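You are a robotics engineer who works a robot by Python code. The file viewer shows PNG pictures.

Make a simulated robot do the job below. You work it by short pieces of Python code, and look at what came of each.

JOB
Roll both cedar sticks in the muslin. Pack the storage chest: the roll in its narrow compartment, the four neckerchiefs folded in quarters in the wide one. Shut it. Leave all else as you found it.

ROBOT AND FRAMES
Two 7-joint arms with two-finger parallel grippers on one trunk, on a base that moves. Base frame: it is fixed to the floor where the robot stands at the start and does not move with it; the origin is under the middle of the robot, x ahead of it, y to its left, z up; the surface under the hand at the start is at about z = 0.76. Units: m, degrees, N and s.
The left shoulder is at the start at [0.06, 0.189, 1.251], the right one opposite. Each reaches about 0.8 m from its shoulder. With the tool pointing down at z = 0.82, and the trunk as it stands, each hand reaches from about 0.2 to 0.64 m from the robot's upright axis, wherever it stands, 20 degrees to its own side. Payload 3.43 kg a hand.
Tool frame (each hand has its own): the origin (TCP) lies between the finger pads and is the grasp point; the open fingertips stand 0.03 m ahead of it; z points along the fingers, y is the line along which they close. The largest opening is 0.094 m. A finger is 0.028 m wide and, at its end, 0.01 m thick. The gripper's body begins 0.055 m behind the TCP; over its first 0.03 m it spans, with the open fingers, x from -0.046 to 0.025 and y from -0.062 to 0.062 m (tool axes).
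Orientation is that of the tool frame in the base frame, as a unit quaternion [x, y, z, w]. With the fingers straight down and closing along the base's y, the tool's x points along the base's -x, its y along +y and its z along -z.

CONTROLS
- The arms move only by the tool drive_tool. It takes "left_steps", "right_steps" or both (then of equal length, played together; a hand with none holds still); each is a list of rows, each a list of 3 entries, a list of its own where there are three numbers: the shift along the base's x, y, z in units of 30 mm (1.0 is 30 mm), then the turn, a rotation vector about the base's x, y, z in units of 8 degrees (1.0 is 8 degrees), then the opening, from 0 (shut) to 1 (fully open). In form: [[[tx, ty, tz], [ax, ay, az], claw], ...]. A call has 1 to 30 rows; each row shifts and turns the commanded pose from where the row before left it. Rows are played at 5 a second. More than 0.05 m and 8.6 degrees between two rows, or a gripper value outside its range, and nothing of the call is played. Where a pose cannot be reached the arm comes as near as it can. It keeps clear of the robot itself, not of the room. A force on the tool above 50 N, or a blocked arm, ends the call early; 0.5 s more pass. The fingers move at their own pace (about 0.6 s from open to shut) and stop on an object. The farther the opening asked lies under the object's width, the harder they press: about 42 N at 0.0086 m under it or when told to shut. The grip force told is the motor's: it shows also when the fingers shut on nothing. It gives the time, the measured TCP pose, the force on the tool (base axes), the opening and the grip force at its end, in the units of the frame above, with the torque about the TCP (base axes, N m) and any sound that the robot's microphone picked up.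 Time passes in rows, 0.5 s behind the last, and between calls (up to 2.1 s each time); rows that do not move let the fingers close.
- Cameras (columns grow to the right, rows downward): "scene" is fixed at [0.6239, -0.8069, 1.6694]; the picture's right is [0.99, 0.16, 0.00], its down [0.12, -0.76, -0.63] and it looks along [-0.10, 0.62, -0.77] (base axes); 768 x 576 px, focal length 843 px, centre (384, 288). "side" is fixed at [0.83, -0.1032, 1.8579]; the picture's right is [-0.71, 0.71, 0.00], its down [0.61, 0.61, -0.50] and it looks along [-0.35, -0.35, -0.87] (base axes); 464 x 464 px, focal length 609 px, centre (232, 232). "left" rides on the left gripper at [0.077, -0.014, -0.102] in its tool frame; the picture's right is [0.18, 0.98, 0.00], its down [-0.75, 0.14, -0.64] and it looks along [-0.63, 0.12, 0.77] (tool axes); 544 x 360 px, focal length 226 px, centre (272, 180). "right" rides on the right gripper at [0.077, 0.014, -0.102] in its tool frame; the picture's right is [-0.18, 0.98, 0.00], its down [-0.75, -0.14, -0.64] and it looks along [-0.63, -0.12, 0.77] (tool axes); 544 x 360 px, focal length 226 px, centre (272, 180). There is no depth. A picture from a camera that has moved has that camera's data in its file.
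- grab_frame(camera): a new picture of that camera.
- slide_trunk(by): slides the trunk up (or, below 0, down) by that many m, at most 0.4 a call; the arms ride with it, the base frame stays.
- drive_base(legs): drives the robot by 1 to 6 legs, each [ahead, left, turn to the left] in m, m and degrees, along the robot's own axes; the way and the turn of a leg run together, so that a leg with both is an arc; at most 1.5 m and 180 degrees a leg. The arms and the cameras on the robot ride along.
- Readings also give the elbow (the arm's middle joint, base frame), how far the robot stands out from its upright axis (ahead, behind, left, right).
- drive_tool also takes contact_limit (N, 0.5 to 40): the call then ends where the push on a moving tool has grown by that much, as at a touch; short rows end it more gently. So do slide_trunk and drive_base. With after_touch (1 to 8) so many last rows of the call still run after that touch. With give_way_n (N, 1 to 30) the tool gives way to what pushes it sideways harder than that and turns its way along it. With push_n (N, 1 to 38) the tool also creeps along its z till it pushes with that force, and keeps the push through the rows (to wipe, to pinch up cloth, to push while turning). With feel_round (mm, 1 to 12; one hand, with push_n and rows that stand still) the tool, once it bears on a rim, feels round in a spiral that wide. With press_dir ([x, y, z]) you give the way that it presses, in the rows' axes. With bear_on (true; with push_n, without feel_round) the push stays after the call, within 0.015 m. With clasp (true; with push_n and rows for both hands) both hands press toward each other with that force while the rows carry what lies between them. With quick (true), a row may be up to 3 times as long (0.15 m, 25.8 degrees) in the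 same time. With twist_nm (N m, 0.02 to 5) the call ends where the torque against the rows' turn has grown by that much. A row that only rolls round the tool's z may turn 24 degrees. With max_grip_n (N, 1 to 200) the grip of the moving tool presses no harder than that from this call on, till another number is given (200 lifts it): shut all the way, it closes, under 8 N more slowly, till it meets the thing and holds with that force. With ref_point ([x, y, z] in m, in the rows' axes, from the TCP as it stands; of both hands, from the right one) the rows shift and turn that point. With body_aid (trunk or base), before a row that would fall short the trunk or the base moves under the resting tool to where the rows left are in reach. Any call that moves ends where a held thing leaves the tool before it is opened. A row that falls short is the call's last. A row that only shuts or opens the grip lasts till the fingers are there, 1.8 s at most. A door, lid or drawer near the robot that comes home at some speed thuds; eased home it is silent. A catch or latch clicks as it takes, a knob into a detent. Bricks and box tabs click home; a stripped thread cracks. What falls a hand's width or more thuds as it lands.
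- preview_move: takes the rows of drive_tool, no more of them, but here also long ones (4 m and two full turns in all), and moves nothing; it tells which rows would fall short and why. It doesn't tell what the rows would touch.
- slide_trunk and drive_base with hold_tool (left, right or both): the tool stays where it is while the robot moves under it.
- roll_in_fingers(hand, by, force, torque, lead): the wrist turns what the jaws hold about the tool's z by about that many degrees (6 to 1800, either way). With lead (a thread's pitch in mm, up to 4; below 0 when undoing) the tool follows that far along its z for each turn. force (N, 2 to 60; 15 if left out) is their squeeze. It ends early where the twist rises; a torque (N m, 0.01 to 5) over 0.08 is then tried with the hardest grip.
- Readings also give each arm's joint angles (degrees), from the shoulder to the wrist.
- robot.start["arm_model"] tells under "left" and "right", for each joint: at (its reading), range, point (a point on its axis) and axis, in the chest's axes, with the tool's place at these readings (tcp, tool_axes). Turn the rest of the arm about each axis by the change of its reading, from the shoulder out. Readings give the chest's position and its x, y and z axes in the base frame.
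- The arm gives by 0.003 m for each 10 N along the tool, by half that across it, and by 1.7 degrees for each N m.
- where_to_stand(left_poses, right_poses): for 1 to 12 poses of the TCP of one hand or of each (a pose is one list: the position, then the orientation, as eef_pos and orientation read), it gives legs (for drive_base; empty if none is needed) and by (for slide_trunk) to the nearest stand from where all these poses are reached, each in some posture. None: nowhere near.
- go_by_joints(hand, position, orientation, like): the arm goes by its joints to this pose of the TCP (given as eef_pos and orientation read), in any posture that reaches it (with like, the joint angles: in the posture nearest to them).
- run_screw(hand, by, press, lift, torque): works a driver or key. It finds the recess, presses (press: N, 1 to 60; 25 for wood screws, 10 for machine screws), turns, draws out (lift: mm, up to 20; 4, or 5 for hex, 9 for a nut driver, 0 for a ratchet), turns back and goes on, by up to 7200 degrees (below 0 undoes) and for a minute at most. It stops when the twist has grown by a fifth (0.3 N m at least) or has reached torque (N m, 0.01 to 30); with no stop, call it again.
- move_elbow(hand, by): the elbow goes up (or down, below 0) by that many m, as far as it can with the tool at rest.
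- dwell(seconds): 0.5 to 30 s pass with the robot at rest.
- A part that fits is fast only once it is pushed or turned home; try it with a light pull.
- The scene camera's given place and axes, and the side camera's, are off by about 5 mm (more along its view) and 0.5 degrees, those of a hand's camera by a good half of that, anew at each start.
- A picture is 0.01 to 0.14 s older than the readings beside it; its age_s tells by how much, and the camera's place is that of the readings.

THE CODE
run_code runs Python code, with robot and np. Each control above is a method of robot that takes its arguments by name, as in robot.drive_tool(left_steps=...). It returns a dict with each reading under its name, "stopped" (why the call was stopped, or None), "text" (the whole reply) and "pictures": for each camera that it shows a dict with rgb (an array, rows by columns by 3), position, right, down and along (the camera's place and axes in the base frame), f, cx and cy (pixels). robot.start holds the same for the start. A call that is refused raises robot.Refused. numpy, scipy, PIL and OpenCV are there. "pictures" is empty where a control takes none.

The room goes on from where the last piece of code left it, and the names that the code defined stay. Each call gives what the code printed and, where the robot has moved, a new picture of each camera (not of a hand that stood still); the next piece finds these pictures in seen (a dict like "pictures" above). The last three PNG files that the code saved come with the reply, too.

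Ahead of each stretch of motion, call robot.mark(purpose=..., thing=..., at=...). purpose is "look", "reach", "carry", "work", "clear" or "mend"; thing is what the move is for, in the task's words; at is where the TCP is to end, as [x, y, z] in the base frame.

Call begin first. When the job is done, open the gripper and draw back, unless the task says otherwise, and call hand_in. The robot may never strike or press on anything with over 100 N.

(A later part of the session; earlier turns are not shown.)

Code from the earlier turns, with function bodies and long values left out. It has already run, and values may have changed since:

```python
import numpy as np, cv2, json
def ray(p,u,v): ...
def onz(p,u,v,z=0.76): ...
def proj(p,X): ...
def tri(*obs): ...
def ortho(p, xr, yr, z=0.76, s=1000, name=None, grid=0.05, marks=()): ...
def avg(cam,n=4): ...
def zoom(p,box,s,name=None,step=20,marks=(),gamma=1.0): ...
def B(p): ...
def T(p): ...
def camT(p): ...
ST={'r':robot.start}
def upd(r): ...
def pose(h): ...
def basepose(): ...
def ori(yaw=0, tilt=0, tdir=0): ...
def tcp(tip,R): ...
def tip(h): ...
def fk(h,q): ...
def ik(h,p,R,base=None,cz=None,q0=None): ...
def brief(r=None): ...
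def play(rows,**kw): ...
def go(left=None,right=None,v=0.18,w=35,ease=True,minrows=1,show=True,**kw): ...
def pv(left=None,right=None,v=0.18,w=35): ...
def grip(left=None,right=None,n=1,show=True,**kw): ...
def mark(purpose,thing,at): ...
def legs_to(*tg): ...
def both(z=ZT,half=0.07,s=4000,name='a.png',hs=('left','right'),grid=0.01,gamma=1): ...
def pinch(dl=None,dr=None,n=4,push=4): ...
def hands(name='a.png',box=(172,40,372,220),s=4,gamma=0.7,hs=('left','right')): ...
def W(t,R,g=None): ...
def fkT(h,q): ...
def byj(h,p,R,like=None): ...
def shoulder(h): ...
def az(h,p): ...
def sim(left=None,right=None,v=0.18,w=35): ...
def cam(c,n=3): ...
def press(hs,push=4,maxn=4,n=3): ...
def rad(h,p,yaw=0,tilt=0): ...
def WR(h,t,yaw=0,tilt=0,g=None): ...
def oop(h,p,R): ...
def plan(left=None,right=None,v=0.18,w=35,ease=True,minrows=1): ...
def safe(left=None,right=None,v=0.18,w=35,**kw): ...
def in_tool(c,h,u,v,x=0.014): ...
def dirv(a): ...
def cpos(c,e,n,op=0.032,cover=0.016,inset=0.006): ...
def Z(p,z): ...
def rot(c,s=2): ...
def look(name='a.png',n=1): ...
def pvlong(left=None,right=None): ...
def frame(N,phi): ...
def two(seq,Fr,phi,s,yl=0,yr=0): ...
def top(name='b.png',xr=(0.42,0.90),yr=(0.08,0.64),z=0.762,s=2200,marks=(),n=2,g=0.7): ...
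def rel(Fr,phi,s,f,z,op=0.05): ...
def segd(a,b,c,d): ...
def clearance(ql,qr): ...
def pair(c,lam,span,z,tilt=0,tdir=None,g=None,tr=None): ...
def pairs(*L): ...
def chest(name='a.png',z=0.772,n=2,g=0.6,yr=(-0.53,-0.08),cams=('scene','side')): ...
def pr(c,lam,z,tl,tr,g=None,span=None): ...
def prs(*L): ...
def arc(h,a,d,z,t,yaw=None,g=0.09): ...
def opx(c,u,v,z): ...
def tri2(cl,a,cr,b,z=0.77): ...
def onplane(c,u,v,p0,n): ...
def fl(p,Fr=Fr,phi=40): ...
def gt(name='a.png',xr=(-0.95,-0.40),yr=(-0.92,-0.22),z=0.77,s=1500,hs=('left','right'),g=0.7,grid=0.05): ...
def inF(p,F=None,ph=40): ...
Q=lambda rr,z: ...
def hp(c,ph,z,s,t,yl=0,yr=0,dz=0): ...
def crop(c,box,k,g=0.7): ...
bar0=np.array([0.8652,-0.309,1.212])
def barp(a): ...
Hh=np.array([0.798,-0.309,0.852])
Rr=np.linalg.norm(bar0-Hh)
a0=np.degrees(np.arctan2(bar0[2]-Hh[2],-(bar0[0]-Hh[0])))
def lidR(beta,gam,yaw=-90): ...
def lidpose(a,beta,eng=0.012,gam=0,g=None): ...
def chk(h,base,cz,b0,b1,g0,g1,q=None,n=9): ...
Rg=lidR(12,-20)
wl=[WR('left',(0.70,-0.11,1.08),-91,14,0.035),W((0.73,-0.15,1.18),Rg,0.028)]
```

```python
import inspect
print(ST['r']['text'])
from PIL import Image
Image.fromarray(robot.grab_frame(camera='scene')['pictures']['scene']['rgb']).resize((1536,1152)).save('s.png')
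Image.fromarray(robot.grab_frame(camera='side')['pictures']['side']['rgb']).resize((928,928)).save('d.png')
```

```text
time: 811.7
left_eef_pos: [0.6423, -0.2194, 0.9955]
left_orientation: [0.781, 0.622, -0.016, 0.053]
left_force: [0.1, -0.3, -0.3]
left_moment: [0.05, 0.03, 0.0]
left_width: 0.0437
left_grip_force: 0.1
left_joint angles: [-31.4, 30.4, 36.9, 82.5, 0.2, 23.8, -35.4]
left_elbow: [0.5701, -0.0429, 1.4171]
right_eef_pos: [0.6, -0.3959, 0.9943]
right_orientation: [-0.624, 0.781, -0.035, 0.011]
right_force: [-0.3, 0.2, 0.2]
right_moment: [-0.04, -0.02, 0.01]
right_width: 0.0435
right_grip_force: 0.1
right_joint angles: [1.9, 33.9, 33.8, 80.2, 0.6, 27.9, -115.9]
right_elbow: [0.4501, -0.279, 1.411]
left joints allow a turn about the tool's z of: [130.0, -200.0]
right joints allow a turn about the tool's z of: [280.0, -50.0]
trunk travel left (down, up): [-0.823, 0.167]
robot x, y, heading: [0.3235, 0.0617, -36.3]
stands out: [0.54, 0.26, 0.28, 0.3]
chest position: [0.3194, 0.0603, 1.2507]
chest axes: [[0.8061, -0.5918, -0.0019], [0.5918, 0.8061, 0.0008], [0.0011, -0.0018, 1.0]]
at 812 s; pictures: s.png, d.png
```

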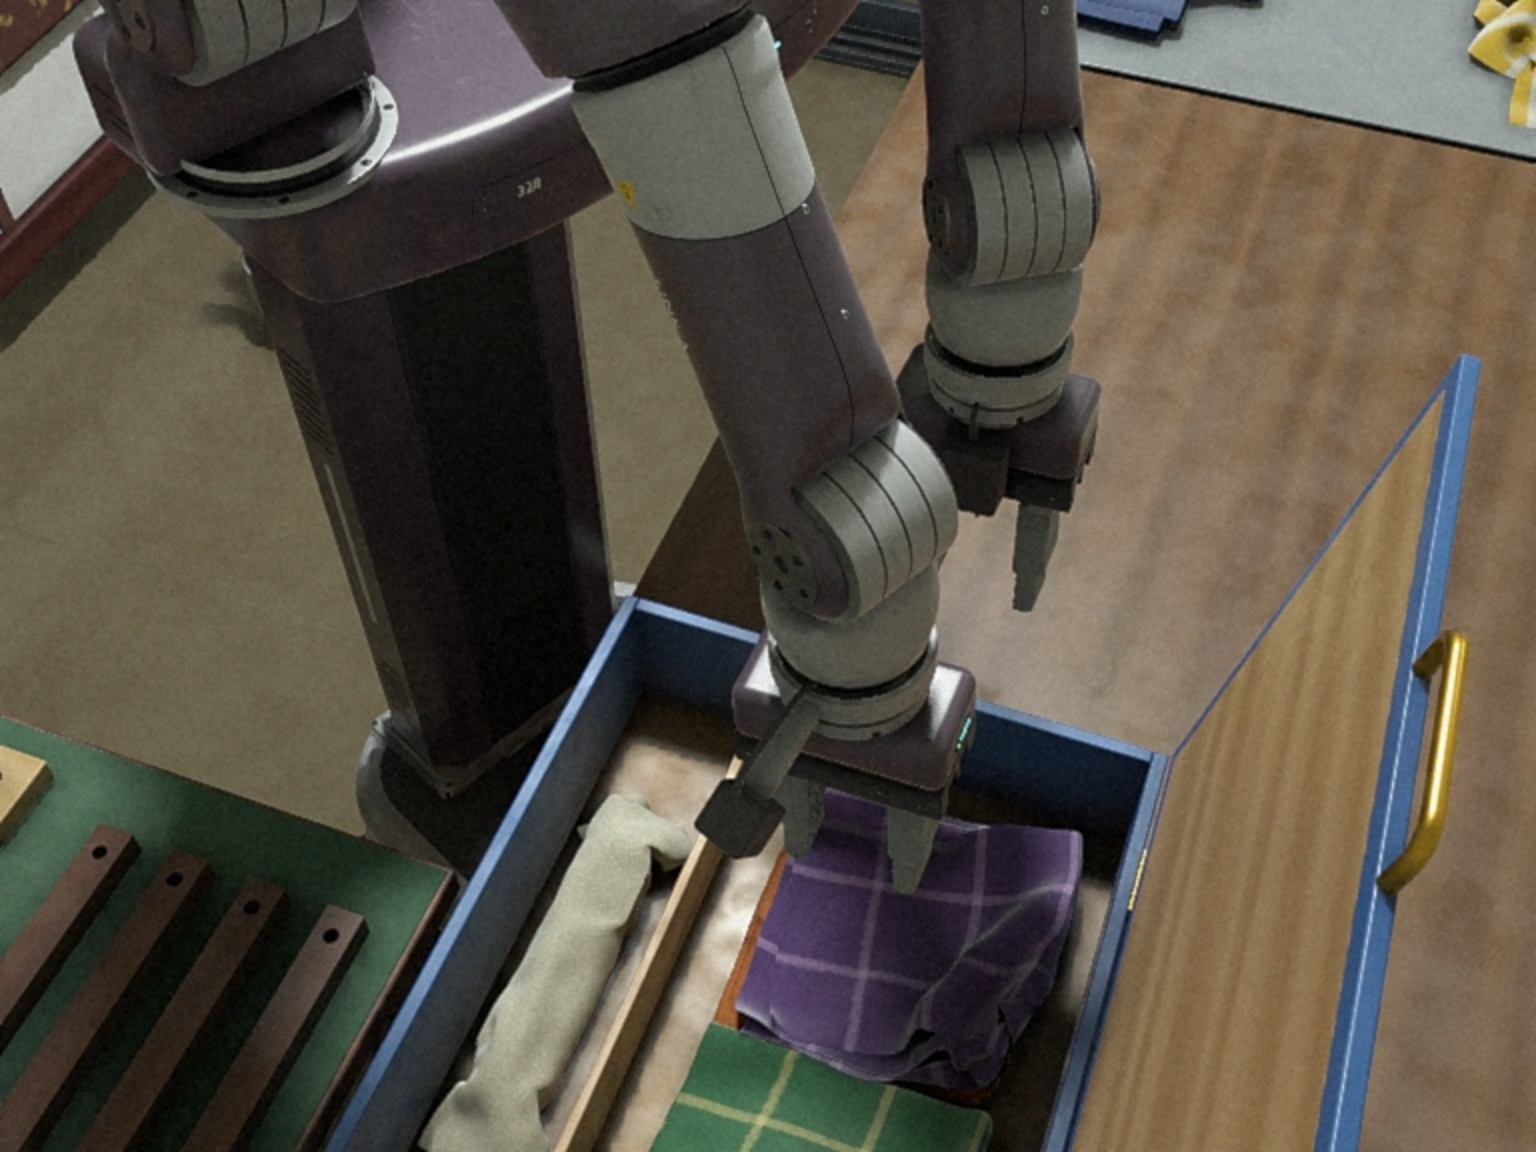

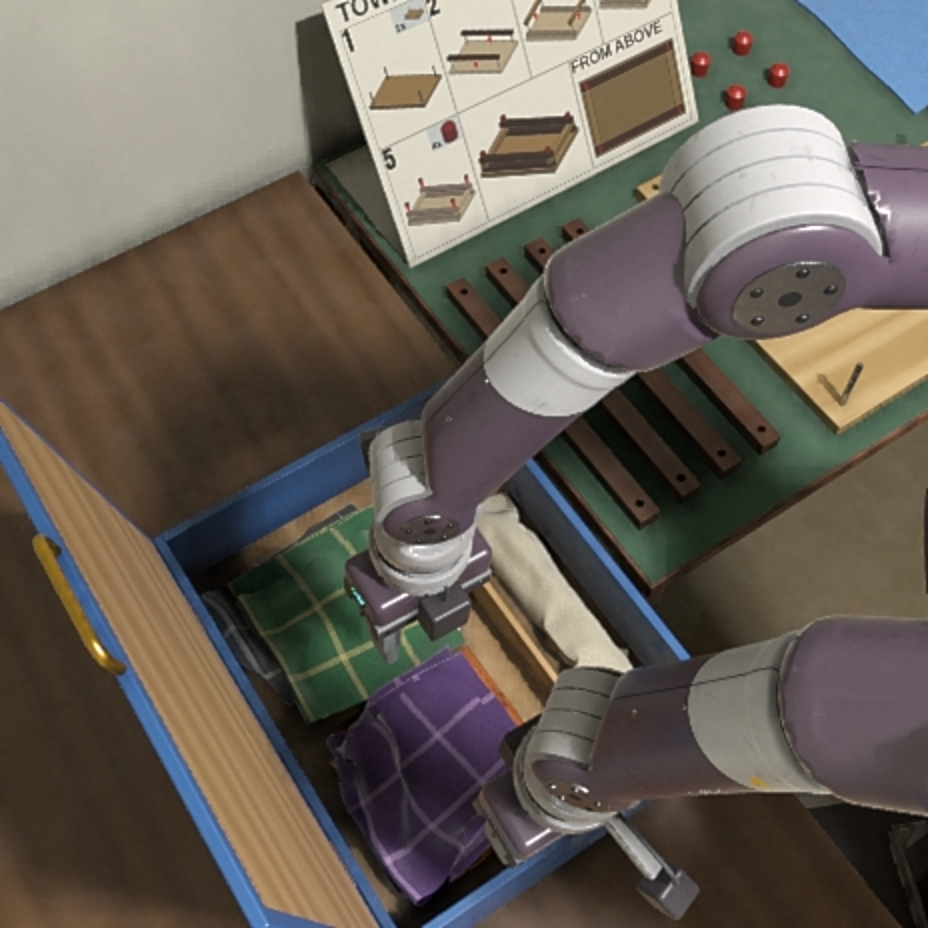

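```python
print(basepose(), legs_to([0.30,0.13,-80]))
for hd in (-25.3,-40,-55,-70,-80):
    try: print(hd, clearance([0.30,0.13,hd]))
    except Exception as e: print('err',e); break
wl=[WR('left',(0.70,-0.11,1.08),-91,14,0.035), W((0.74,-0.16,1.22),Rg,0.028)]
pv(left=wl)
print(np.round(Rg,3))
w,out=chk('left',[0.30,0.13,-80],1.25,12,38,-20,-20)
print(w); [print(o) for o in out]
```

```text
[  0.3058   0.1223 -25.3   ] [[-0.010011169294725076, 8.113845029230019e-05, -54.7]]
err clearance() missing 1 required positional argument: 'qr'
9 rows: every row is in reach
[[ 0.071  0.978  0.195]
 [ 0.94   0.    -0.342]
 [-0.335  0.208 -0.919]]
0
([34, 29, 10, 73, 8, 45, -50], 0.0)
([25, 17, 15, 88, -1, 36, -37], 0.0)
([13, 8, 20, 97, -16, 30, -14], 0.0)
([0, 1, 30, 100, -36, 29, 15], 0.0)
([-13, 0, 42, 96, -52, 32, 41], 0.0)
([-24, 5, 51, 89, -61, 36, 61], 0.0)
([-32, 17, 57, 79, -66, 40, 74], 0.0)
([-37, 33, 58, 66, -69, 42, 82], 0.0)
([-40, 53, 55, 53, -71, 45, 86], 0.0)
at 812 s; pictures: scene, side
```

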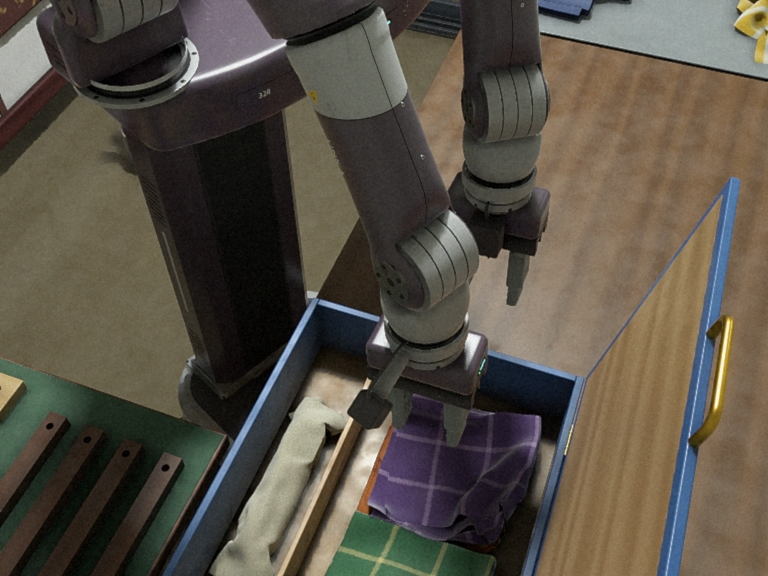

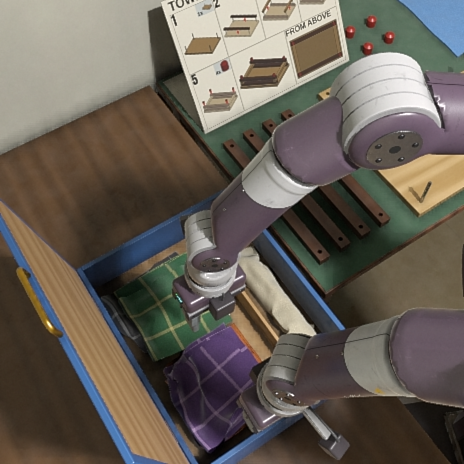

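```python
mark('reach','lid handle of the storage chest',tcp((0.74,-0.16,1.22),Rg))
r=safe(left=wl,v=0.2)
if not r['stopped']:
    r=upd(robot.drive_base(legs=legs_to([0.30,0.13,-80]),hold_tool='left')); brief(r); print(r['text'][:600])
print(basepose(), tip('left'), tip('right'))
```

```text
l tip [ 0.7393 -0.1603  1.2202] z [ 0.19 -0.34 -0.92] y [ 0.98 -0.    0.2 ] w 0.0275 g 0.1 F [-0.2  0.3 -0.3] q [-28, 16, 20, 76, 4, 45, -41]
  r tip [ 0.6664 -0.2746  0.9646] z [ 0.06 -0.03 -1.  ] y [-1.    0.03 -0.07] w 0.0435 g 0.1 F [-0.4  0.1  0.3] q [2, 34, 34, 80, 0, 28, -116]
  t 813.8 base [  0.306   0.122 -25.3  ] cz 1.2504 stopped: None
  >> left joints allow a turn about the tool's z of: [130.0, -210.0]
  l tip [ 0.738  -0.1619  1.22  ] z [ 0.19 -0.34 -0.92] y [ 0.98 -0.    0.2 ] w 0.0275 g 0.0 F [-0.4  0.2 -0.3] q [38, -16, 29, 109, 12, 37, -58]
  r tip [ 0.1811 -0.3985  0.9653] z [ 0.01 -0.07 -1.  ] y [-0.55  0.83 -0.07] w 0.0435 g 0.0 F [-0.1  0.4  0.3] q [2, 34, 34, 80, 0, 28, -116]
  t 821.9 base [  0.289   0.133 -80.1  ] cz 1.2505 stopped: None
time: 821.9
left_eef_pos: [0.6899, -0.2886, 1.2476]
left_orientation: [0.768, 0.609, -0.069, 0.186]
left_force: [-0.3, 0.3, -0.3]
left_moment: [-0.05, -0.06, 0.0]
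left_width: 0.0275
left_grip_force: 0.0
left_joint angles: [38.0, -16.0, 28.6, 109.2, 12.1, 36.9, -58.4]
left_elbow: [0.516, -0.0132, 1.5511]
right_eef_pos: [0.1017, -0.4236, 0.9952]
right_orientation: [-0.194, 0.98, -0.035, -0.007]
right_force: [0.0, 0.4, 0.3]
right_moment: [-0.05, 0.02, 0.01]
right_width: 0.0435
right_grip_force: 0.0
right_joint angles: [1.9, 34.0, 33.7, 80.0, 0.5, 28.1, -115.8]
right_elbow: [0.1111, -0.2342, 1.410
[  0.2891   0.1325 -80.1   ] [ 0.738  -0.1619  1.22  ] [ 0.1811 -0.3985  0.9653]
at 822 s; pictures: scene, right, left, side
```

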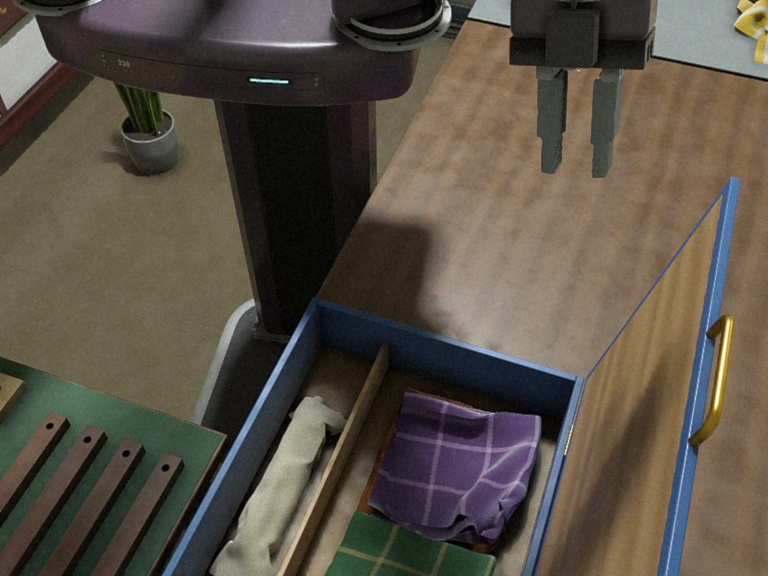

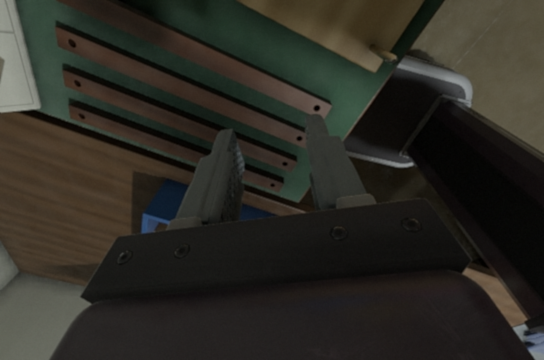

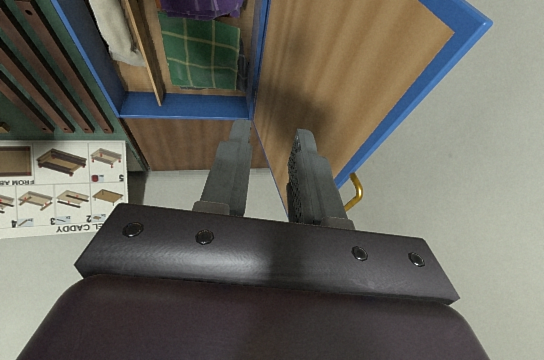

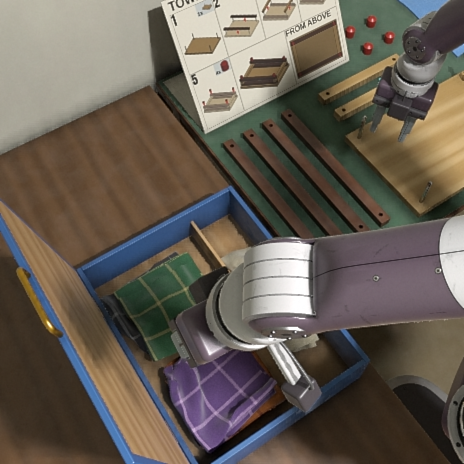

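```python
chest('c.png') if False else None
w,out=chk('left',basepose(),1.25,12,38,-20,-20); print(w,out[0],out[-1])
pre=bar0-0.03*Rg[:,2]
mark('reach','lid handle of the storage chest',tcp(pre,Rg))
r=safe(left=[W((0.815,-0.24,1.258),Rg,0.028),W(pre,Rg,0.028)],v=0.15)
print(pre)
```

```text
0 ([35, 29, 15, 66, 8, 47, -51], 0.0) ([-38, 50, 63, 46, -70, 46, 83], 0.0)
  l tip [ 0.8599 -0.2987  1.2399] z [ 0.19 -0.34 -0.92] y [ 0.98 -0.    0.21] w 0.0275 g 0.1 F [-0.4  0.5 -0.5] q [35, 22, 16, 69, 8, 51, -51]
  r tip [ 0.1818 -0.3982  0.9655] z [ 0.01 -0.07 -1.  ] y [-0.55  0.83 -0.07] w 0.0435 g 0.0 F [-0.3  0.3  0.4] q [2, 33, 36, 78, 0, 28, -116]
  t 823.9 base [  0.289   0.133 -80.1  ] cz 1.2538 stopped: None
  >> left joints allow a turn about the tool's z of: [120.0, -220.0]
[ 0.8593 -0.2987  1.2396]
at 824 s; pictures: scene, left, side
```

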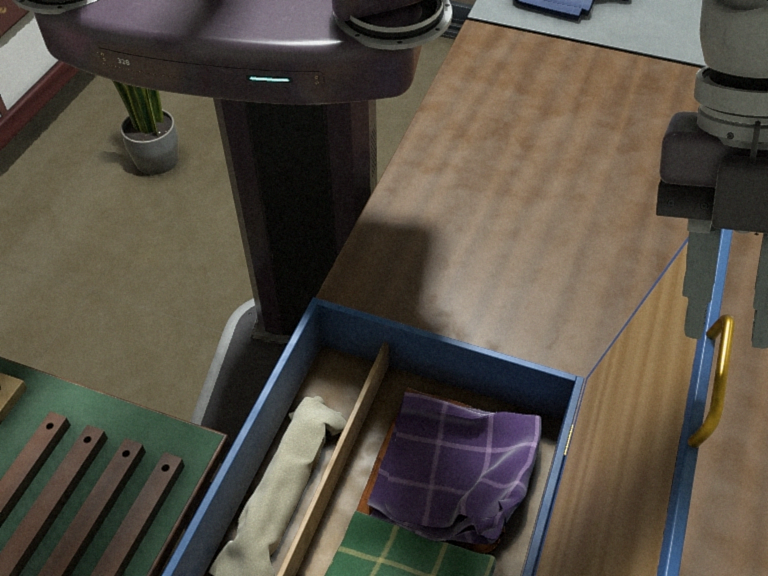

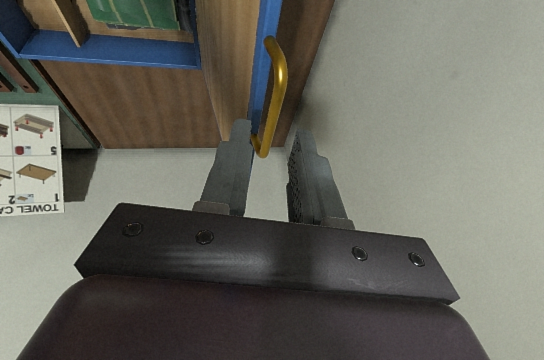

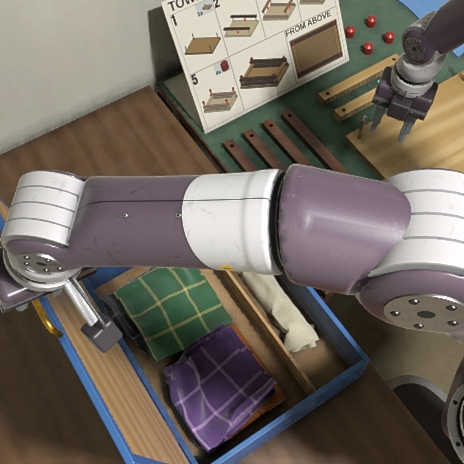

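```python
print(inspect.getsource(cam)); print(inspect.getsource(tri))
cl=cam('left',3); cs=cam('scene',3)
print(type(cl), cl.keys())
def prj(c,P):
    d=B(np.asarray(P,float))-np.array(c['position'])
    z=d@np.array(c['along']); return np.array([c['cx']+c['f']*(d@np.array(c['right']))/z, c['cy']+c['f']*(d@np.array(c['down']))/z])
def ov(c,box,k,pts,g=0.7):
    im=crop(c,box,k,g)
    for P,col in pts:
        x,y=prj(c,P); cv2.circle(im,(int((x-box[0]+.5)*k),int((y-box[1]+.5)*k)),3,col,-1)
    return im
t=tip('left'); R=pose('left')[1]
pts=[(bar0+[0,dv,0],(255,0,255)) for dv in (-0.045,-0.02,0,0.02,0.045)]
pts+=[(barp(a0)-0.025*(bar0-Hh)/Rr+[0,dv,0],(0,255,255)) for dv in (-0.045,0.045)]
pts+=[(t+R[:,1]*s*0.01375+R[:,0]*x,(0,255,0)) for s in (-1,1) for x in (-0.007,0.007)]
Image.fromarray(ov(cl,(200,20,360,230),5,pts)).save('a.png')
Image.fromarray(ov(cs,(660,260,768,470),5,pts)).save('b.png')
```

```text
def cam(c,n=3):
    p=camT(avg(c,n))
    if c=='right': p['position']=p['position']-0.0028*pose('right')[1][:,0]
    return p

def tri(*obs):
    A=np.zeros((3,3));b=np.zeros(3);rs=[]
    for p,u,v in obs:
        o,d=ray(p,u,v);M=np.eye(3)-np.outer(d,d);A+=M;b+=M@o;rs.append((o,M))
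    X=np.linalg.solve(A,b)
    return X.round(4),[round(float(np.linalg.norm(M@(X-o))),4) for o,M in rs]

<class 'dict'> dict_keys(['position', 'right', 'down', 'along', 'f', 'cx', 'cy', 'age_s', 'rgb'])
at 824 s; pictures: a.png, b.png
```

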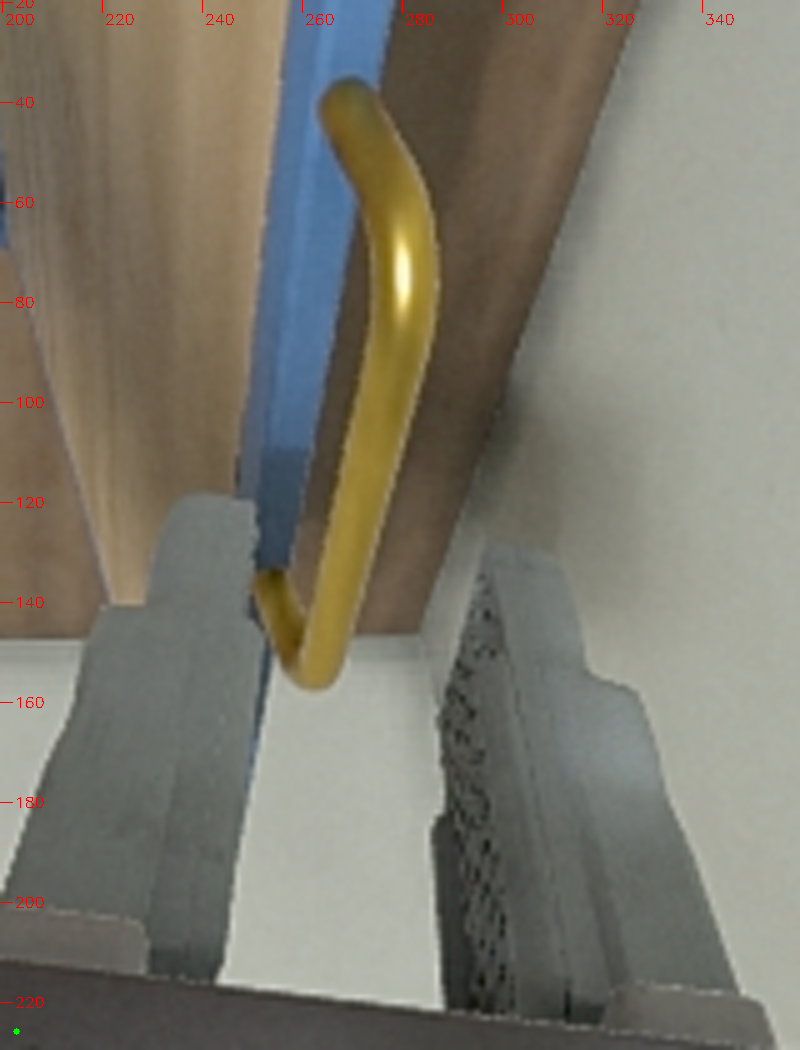

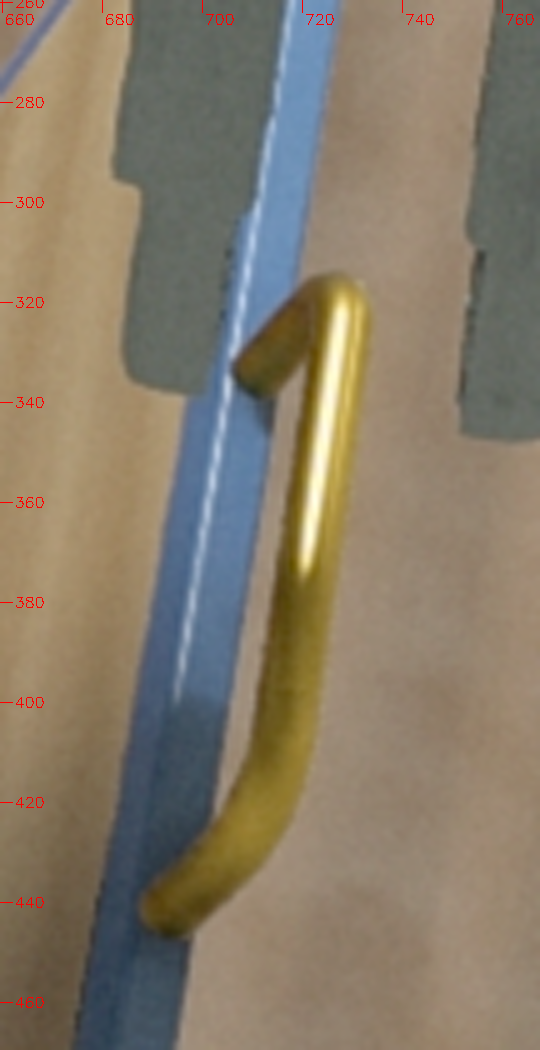

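```python
def prjT(c,P):
    d=np.asarray(P,float)-np.array(c['position'])
    z=d@np.array(c['along']); return np.array([c['cx']+c['f']*(d@np.array(c['right']))/z, c['cy']+c['f']*(d@np.array(c['down']))/z])
def ov(c,box,k,pts,g=0.7):
    im=crop(c,box,k,g)
    for P,col in pts:
        x,y=prjT(c,P); cv2.circle(im,(int((x-box[0]+.5)*k),int((y-box[1]+.5)*k)),3,col,-1)
    return im
Image.fromarray(ov(cl,(200,20,360,230),5,pts)).save('a.png')
Image.fromarray(ov(cs,(660,260,768,470),5,pts)).save('b.png')
print(tri((cl,269,41),(cs,710.5,334)), tri((cl,253.5,136.5),(cs,692.5,442)))
```

```text
(array([ 0.8606, -0.2619,  1.1854]), [0.0006, 0.0006]) (array([ 0.8596, -0.3546,  1.1864]), [0.0006, 0.0006])
at 824 s; pictures: a.png, b.png
```

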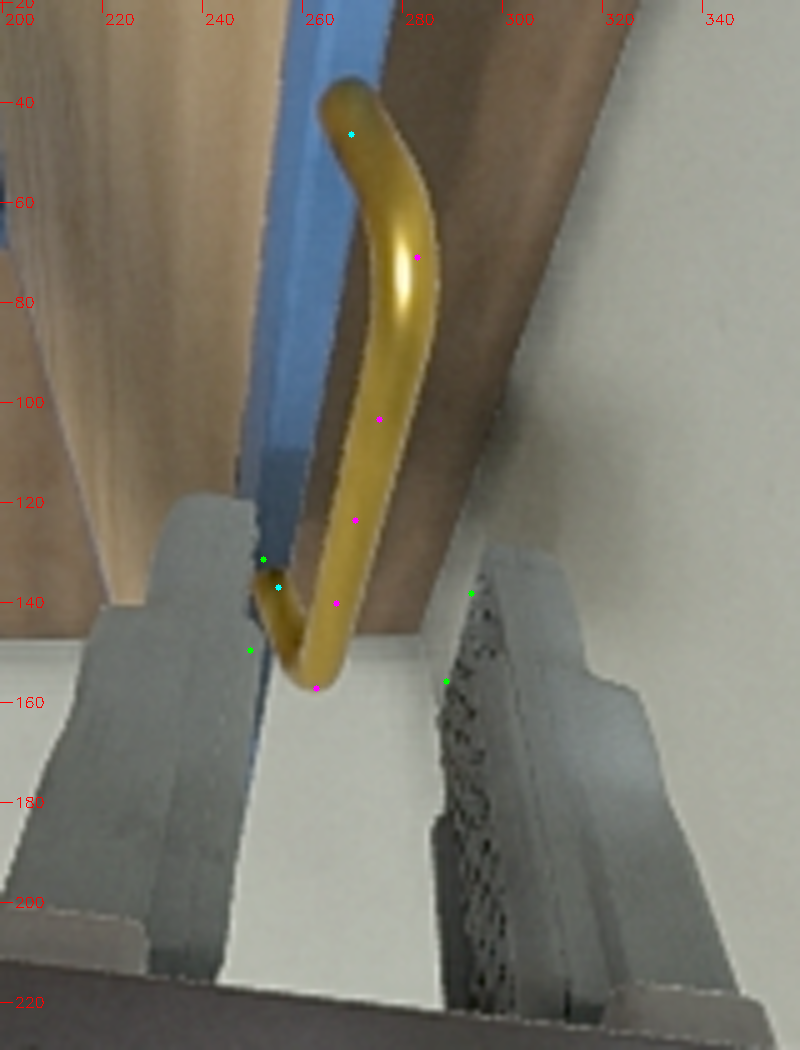

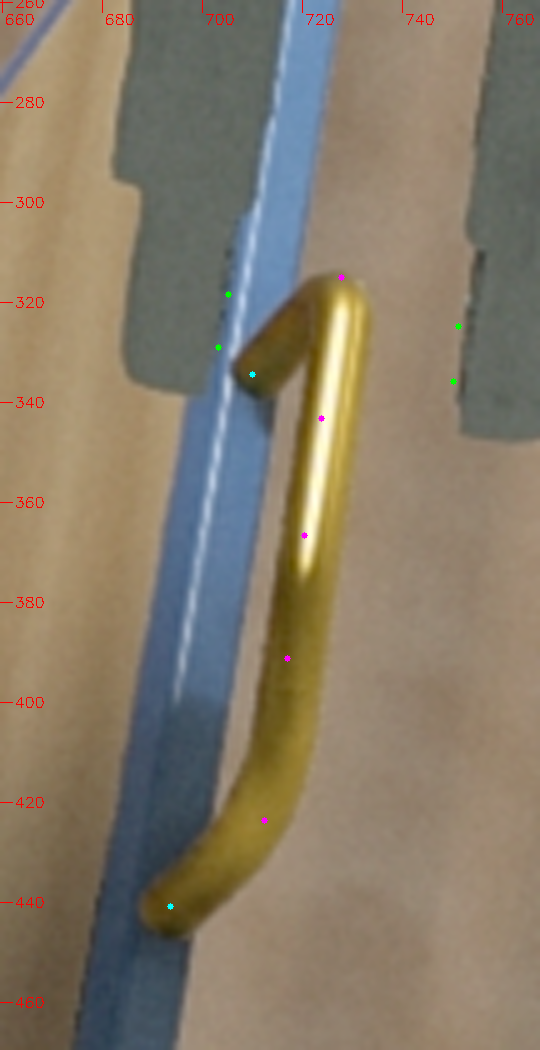

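```python
ENG=0.009
wg=lidpose(a0,12,ENG,-20,0.02)
mark('reach','lid handle of the storage chest',wg[0])
r=safe(left=[wg],v=0.06)
if not r['stopped']:
    r=grip(left=0.0,max_grip_n=14)
def arc(a1,a2,n,g=0.0,dr=0.0):
    out=[]
    for a in np.linspace(a1,a2,n+1)[1:]:
        f=(a0-a)/(a0-0.6); R=lidR(12+26*f,-20)
        P=Hh+(Rr+dr)*np.array([-np.cos(np.radians(a)),0,np.sin(np.radians(a))])
        out.append(W(P+R[:,2]*ENG,R,g))
    return out
pv(left=arc(a0,0.6,20),v=0.12)
```

```text
l tip [ 0.8661 -0.3115  1.2041] z [ 0.2  -0.34 -0.92] y [0.98 0.01 0.21] w 0.0206 g 0.1 F [-0.4  0.4 -0.3] q [35, 25, 18, 69, 8, 46, -51]
  r tip [ 0.1816 -0.3982  0.9654] z [ 0.01 -0.07 -1.  ] y [-0.55  0.83 -0.07] w 0.0435 g 0.1 F [-0.1  0.4  0.4] q [2, 33, 36, 78, 0, 28, -116]
  t 826.1 base [  0.289   0.133 -80.1  ] cz 1.2538 stopped: None
  >> left joints allow a turn about the tool's z of: [120.0, -220.0]
  l tip [ 0.8663 -0.3119  1.2045] z [ 0.19 -0.34 -0.92] y [ 0.98 -0.01  0.21] w 0.0078 g 31.2 F [ 1.  -0.8  2.6] q [35, 26, 18, 68, 8, 46, -52]
  r tip [ 0.1816 -0.3982  0.9655] z [ 0.01 -0.07 -1.  ] y [-0.55  0.83 -0.07] w 0.0435 g 0.1 F [-0.1  0.3  0.4] q [2, 33, 36, 78, 0, 28, -116]
  t 827.6 base [  0.289   0.133 -80.1  ] cz 1.2538 stopped: None
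  >> left joints allow a turn about the tool's z of: [120.0, -220.0]
28 rows: every row is in reach
at 828 s; pictures: scene, left, side
```

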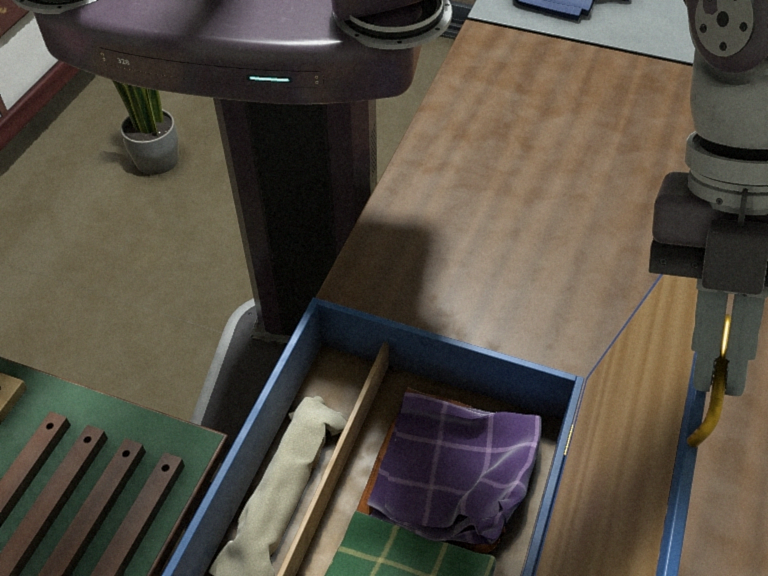

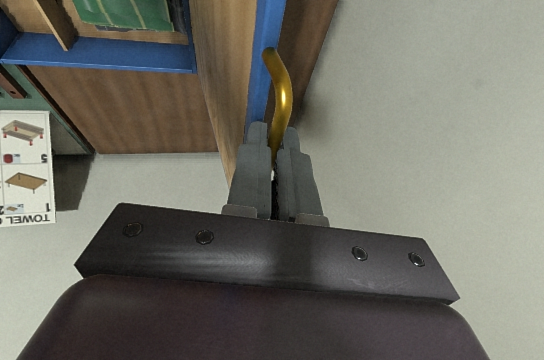

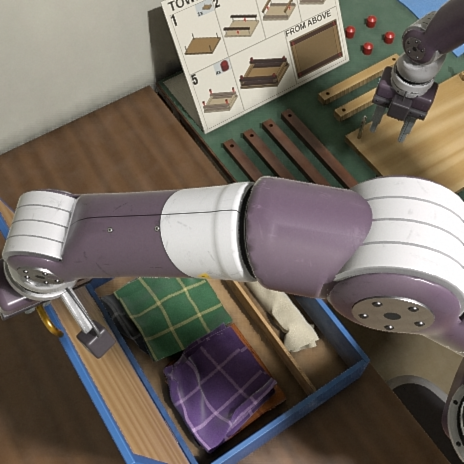

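```python
def frep(a):
    r=ST['r']; F=T(np.array(r['left_force'])); er=np.array([-np.cos(np.radians(a)),0,np.sin(np.radians(a))]); et=np.array([np.sin(np.radians(a)),0,np.cos(np.radians(a))])
    P=tip('left')-pose('left')[1][:,2]*ENG-Hh
    print('Frad %.1f Ftan(open+) %.1f Fv %.1f  r %.4f a %.1f grip %.1f w %.4f'%(F@er,F@et,F[1],np.hypot(P[0],P[2]),np.degrees(np.arctan2(P[2],-P[0])),r['left_grip_force'],r['left_width']), r['left_moment'])
frep(a0)
ws=arc(a0,78,5)
mark('work','lid of the storage chest',arc(a0,0.6,1)[-1][0])
r=go(left=ws,v=0.09,max_grip_n=10)
frep(78); print(r['text'][-300:])
```

```text
Frad 2.7 Ftan(open+) 0.5 Fv -0.8  r 0.3669 a 100.4 grip 31.2 w 0.0078 [0.17, -0.13, -0.32]
  l tip [ 0.7225 -0.3105  1.2024] z [ 0.29 -0.33 -0.9 ] y [ 0.95 -0.    0.3 ] w 0.0078 g 30.9 F [-1.2  1.6  2.5] q [16, 4, 27, 91, -11, 33, -21]
  r tip [ 0.1807 -0.3985  0.9655] z [ 0.01 -0.07 -1.  ] y [-0.55  0.83 -0.07] w 0.0435 g 0.0 F [-0.1  0.4  0.3] q [2, 33, 36, 78, 0, 28, -116]
  t 829.9 base [  0.289   0.133 -80.1  ] cz 1.2535 stopped: None
  >> left joints allow a turn about the tool's z of: [150.0, -190.0]
Frad 2.7 Ftan(open+) -0.7 Fv 1.6  r 0.3669 a 77.7 grip 30.9 w 0.0078 [0.27, -0.23, -0.37]
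about the tool's z of: [150.0, -190.0]
trunk travel left (down, up): [-0.823, 0.167]
robot x, y, heading: [0.3091, 0.0749, -91.1]
stands out: [0.54, 0.26, 0.38, 0.3]
chest position: [0.3134, 0.0693, 1.2535]
chest axes: [[-0.0201, -0.9998, -0.0013], [0.9998, -0.0201, 0.0002], [-0.0002, -0.0013, 1.0]]
at 830 s; pictures: scene, left, side
```

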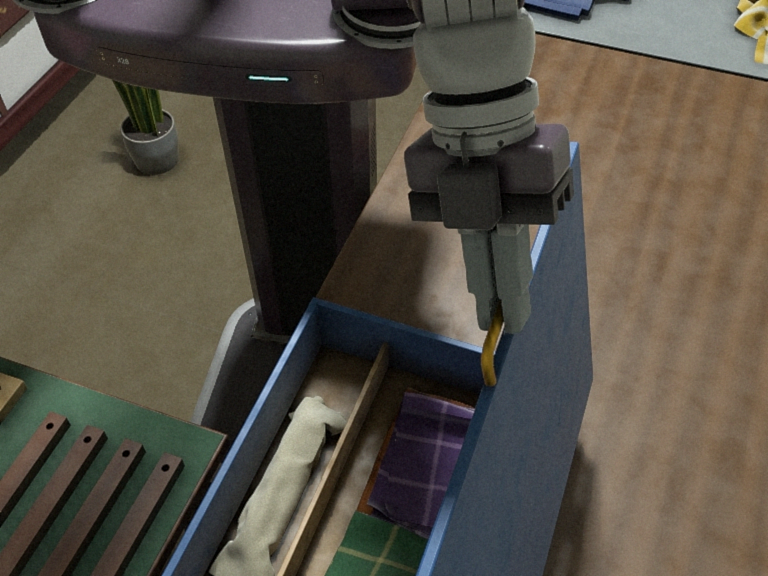

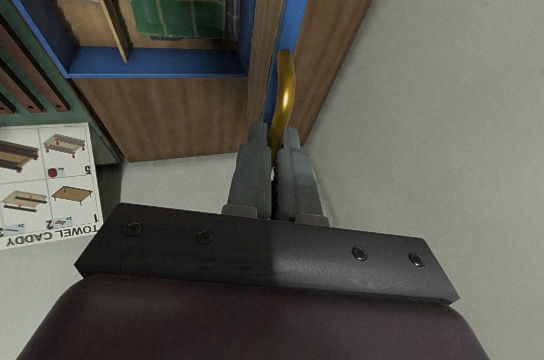

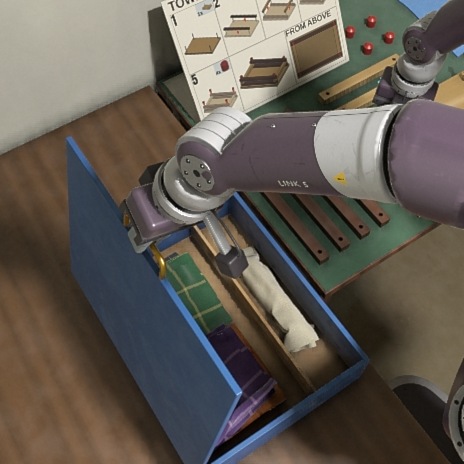

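```python
r=safe(left=arc(78,35,9),v=0.13)
frep(35)
er=np.array([-np.cos(np.radians(35)),0,np.sin(np.radians(35))])
Image.fromarray(crop(cam('left',2),(200,20,360,230),5)).save('a.png')
```

```text
l tip [ 0.5014 -0.3111  1.0531] z [ 0.46 -0.35 -0.82] y [0.87 0.01 0.49] w 0.0078 g 30.9 F [-3.2  5.9 -1.7] q [-26, 4, 60, 83, -63, 38, 64]
  r tip [ 0.1802 -0.3984  0.9655] z [ 0.02 -0.07 -1.  ] y [-0.55  0.83 -0.07] w 0.0435 g 0.0 F [-0.1  0.5  0.6] q [2, 34, 36, 78, 0, 28, -116]
  t 832.7 base [  0.289   0.133 -80.1  ] cz 1.2536 stopped: None
  >> left joints allow a turn about the tool's z of: [250.0, -120.0]
Frad 1.6 Ftan(open+) -3.2 Fv 5.9  r 0.3659 a 34.7 grip 30.9 w 0.0078 [0.15, -0.17, -0.29]
at 833 s; pictures: scene, left, side, a.png
```

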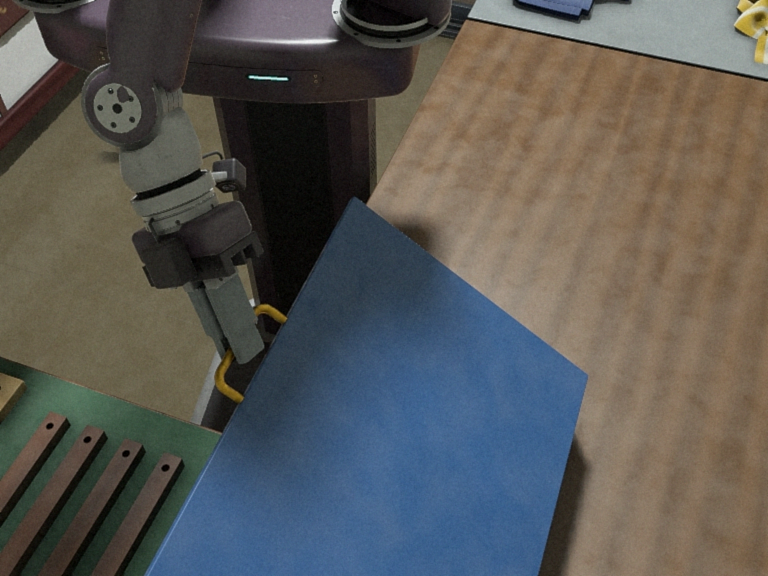

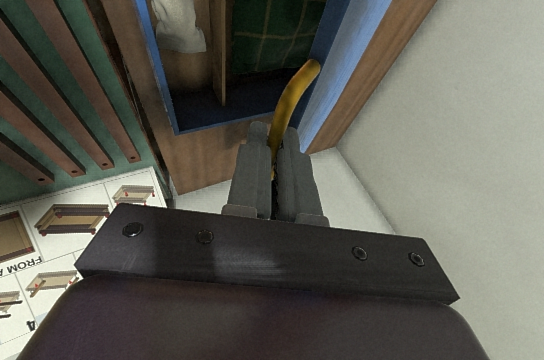

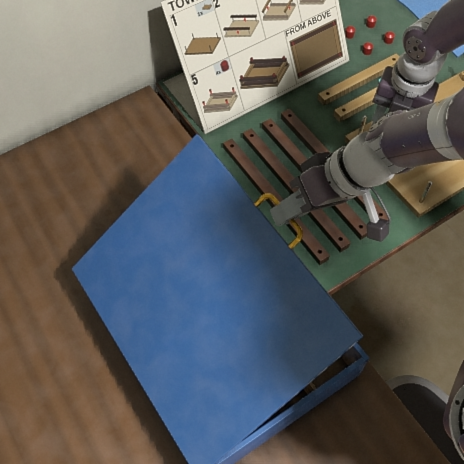

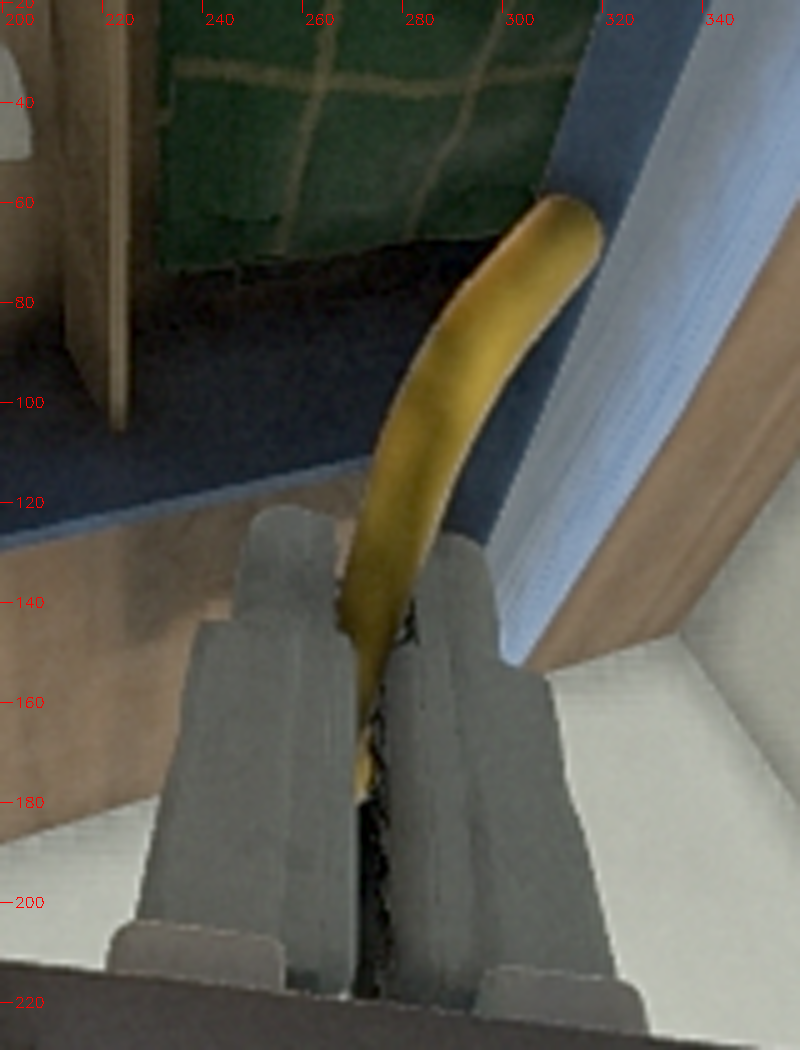

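```python
ws=arc(35,3.0,8)
ws=[(p+np.array([0,0.002*min(1,(i+1)/5),0]),R,g) for i,(p,R,g) in enumerate(ws)]
r=safe(left=ws,v=[0.12]*6+[0.08,0.05])
frep(3)
F=T(np.array(r['left_force']))
if not r['stopped'] and np.linalg.norm(F)<11:
    ws=[(p+np.array([0,0.002,0]),R,g) for (p,R,g) in arc(3.0,-0.4,2)]
    r=go(left=ws,v=0.015,ease=False,contact_limit=5)
    frep(0.5); print(r['text'][:200]); print([l for l in r['text'].split('\n') if 'sound' in l.lower() or 'heard' in l.lower()])
```

```text
l tip [ 0.4383 -0.3125  0.8648] z [ 0.57 -0.35 -0.75] y [0.8  0.01 0.6 ] w 0.0078 g 30.0 F [-1.6  0.9 -3. ] q [-39, 45, 64, 51, -70, 45, 85]
  r tip [ 0.1801 -0.3989  0.9651] z [ 0.02 -0.07 -1.  ] y [-0.55  0.83 -0.07] w 0.0435 g 0.0 F [-0.1  0.4  0.6] q [2, 33, 36, 78, 0, 28, -116]
  t 835.4 base [  0.289   0.133 -80.1  ] cz 1.2537 stopped: None
  >> left joints allow a turn about the tool's z of: [270.0, -100.0]
Frad 1.4 Ftan(open+) -3.1 Fv 0.9  r 0.3653 a 3.1 grip 30.0 w 0.0078 [-0.23, -0.19, 0.03]
  l tip [ 0.4381 -0.3122  0.8608] z [ 0.58 -0.35 -0.74] y [0.79 0.01 0.61] w 0.0078 g 30.3 F [ 0.1 -2.2 -3.3] q [-39, 47, 63, 50, -70, 46, 85]
  r tip [ 0.1802 -0.3991  0.965 ] z [ 0.02 -0.07 -1.  ] y [-0.55  0.83 -0.07] w 0.0435 g 0.1 F [-0.2  0.4  0.4] q [2, 33, 36, 78, 0, 28, -116]
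  t 836.6 base [  0.289   0.133 -80.1  ] cz 1.2539 stopped: stopped in row 3 (left hand): the force on the tool changed by as much as was asked; the commanded pose now lies on the row's line, as far along as the tool got
  >> left joints allow a turn about the tool's z of: [270.0, -100.0] | stopped in row 3 (left hand): the force on the tool changed by as much as was asked; the commanded pose now lies on the row's line, as far along as the tool got
Frad -0.2 Ftan(open+) -3.3 Fv -2.2  r 0.3654 a 2.4 grip 30.3 w 0.0078 [-0.17, -0.14, -0.05]
time: 836.6
left_eef_pos: [0.3555, -0.3766, 0.883]
left_orientation: [0.752, 0.552, 0.074, 0.353]
left_force: [-0.3, -2.2, -3.3]
left_moment: [-0.17, -0.14, -0.05]
left_width: 0.0078
left_grip_force: 
[]
at 837 s; pictures: scene, left, side
```

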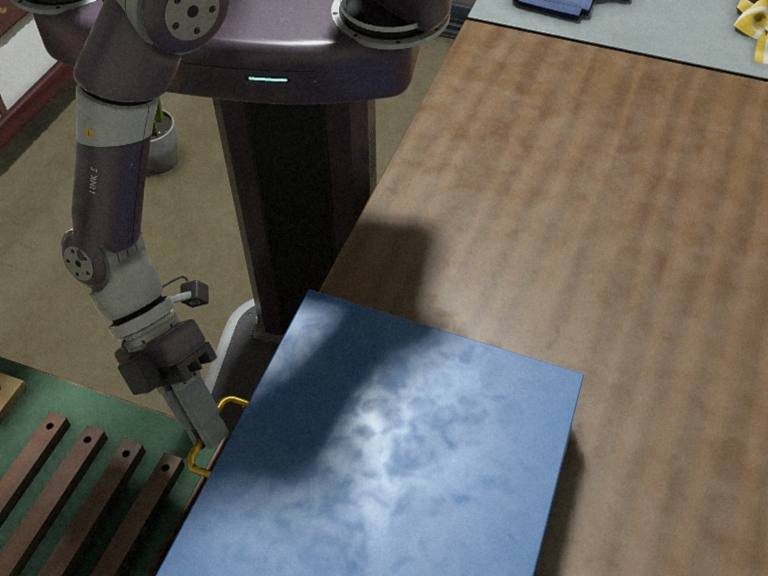

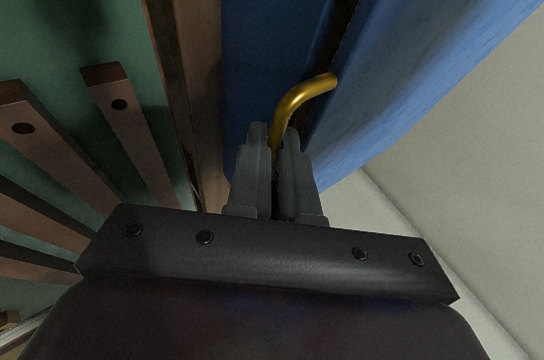

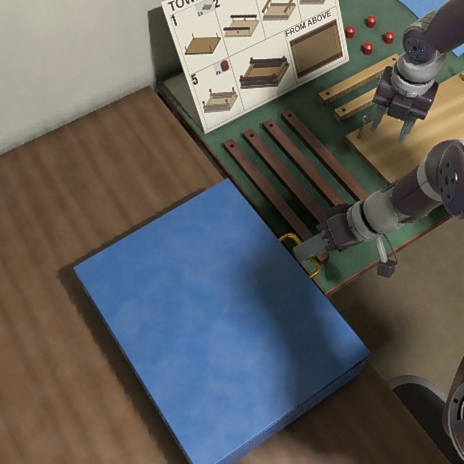

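```python
t=tip('left'); R=pose('left')[1]
r=go(left=[W(t+[-0.0002,-0.0005,-0.016],R,0.0)],v=0.015,ease=False,contact_limit=6)
frep(0.5); print(r['text'][:60]); print([l for l in r['text'].split('\n') if 'sound' in l.lower() or 'heard' in l.lower()])
Image.fromarray(crop(cam('left',2),(200,0,400,200),5,0.5)).save('a.png')
```

```text
l tip [ 0.4377 -0.3125  0.8473] z [ 0.58 -0.35 -0.74] y [0.79 0.01 0.61] w 0.0078 g 30.4 F [-0.9  0.2 -1.6] q [-39, 50, 62, 48, -70, 46, 86]
  r tip [ 0.1801 -0.3986  0.9652] z [ 0.02 -0.07 -1.  ] y [-0.55  0.83 -0.07] w 0.0435 g 0.0 F [-0.1  0.5  0.6] q [2, 33, 36, 78, 0, 28, -116]
  t 838.6 base [  0.289   0.133 -80.1  ] cz 1.2537 stopped: stopped in row 6 (left hand): the force on the tool changed by as much as was asked; the commanded pose now lies on the row's line, as far along as the tool got
  >> left joints allow a turn about the tool's z of: [270.0, -100.0] | stopped in row 6 (left hand): the force on the tool changed by as much as was asked; the commanded pose now lies on the row's line, as far along as the tool got
Frad 0.8 Ftan(open+) -1.6 Fv 0.2  r 0.3655 a 0.3 grip 30.4 w 0.0078 [-0.17, -0.15, -0.06]
time: 838.6
left_eef_pos: [0.355, -0.3768, 0.8695]
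left_orie
[]
at 839 s; pictures: scene, left, side, a.png
```

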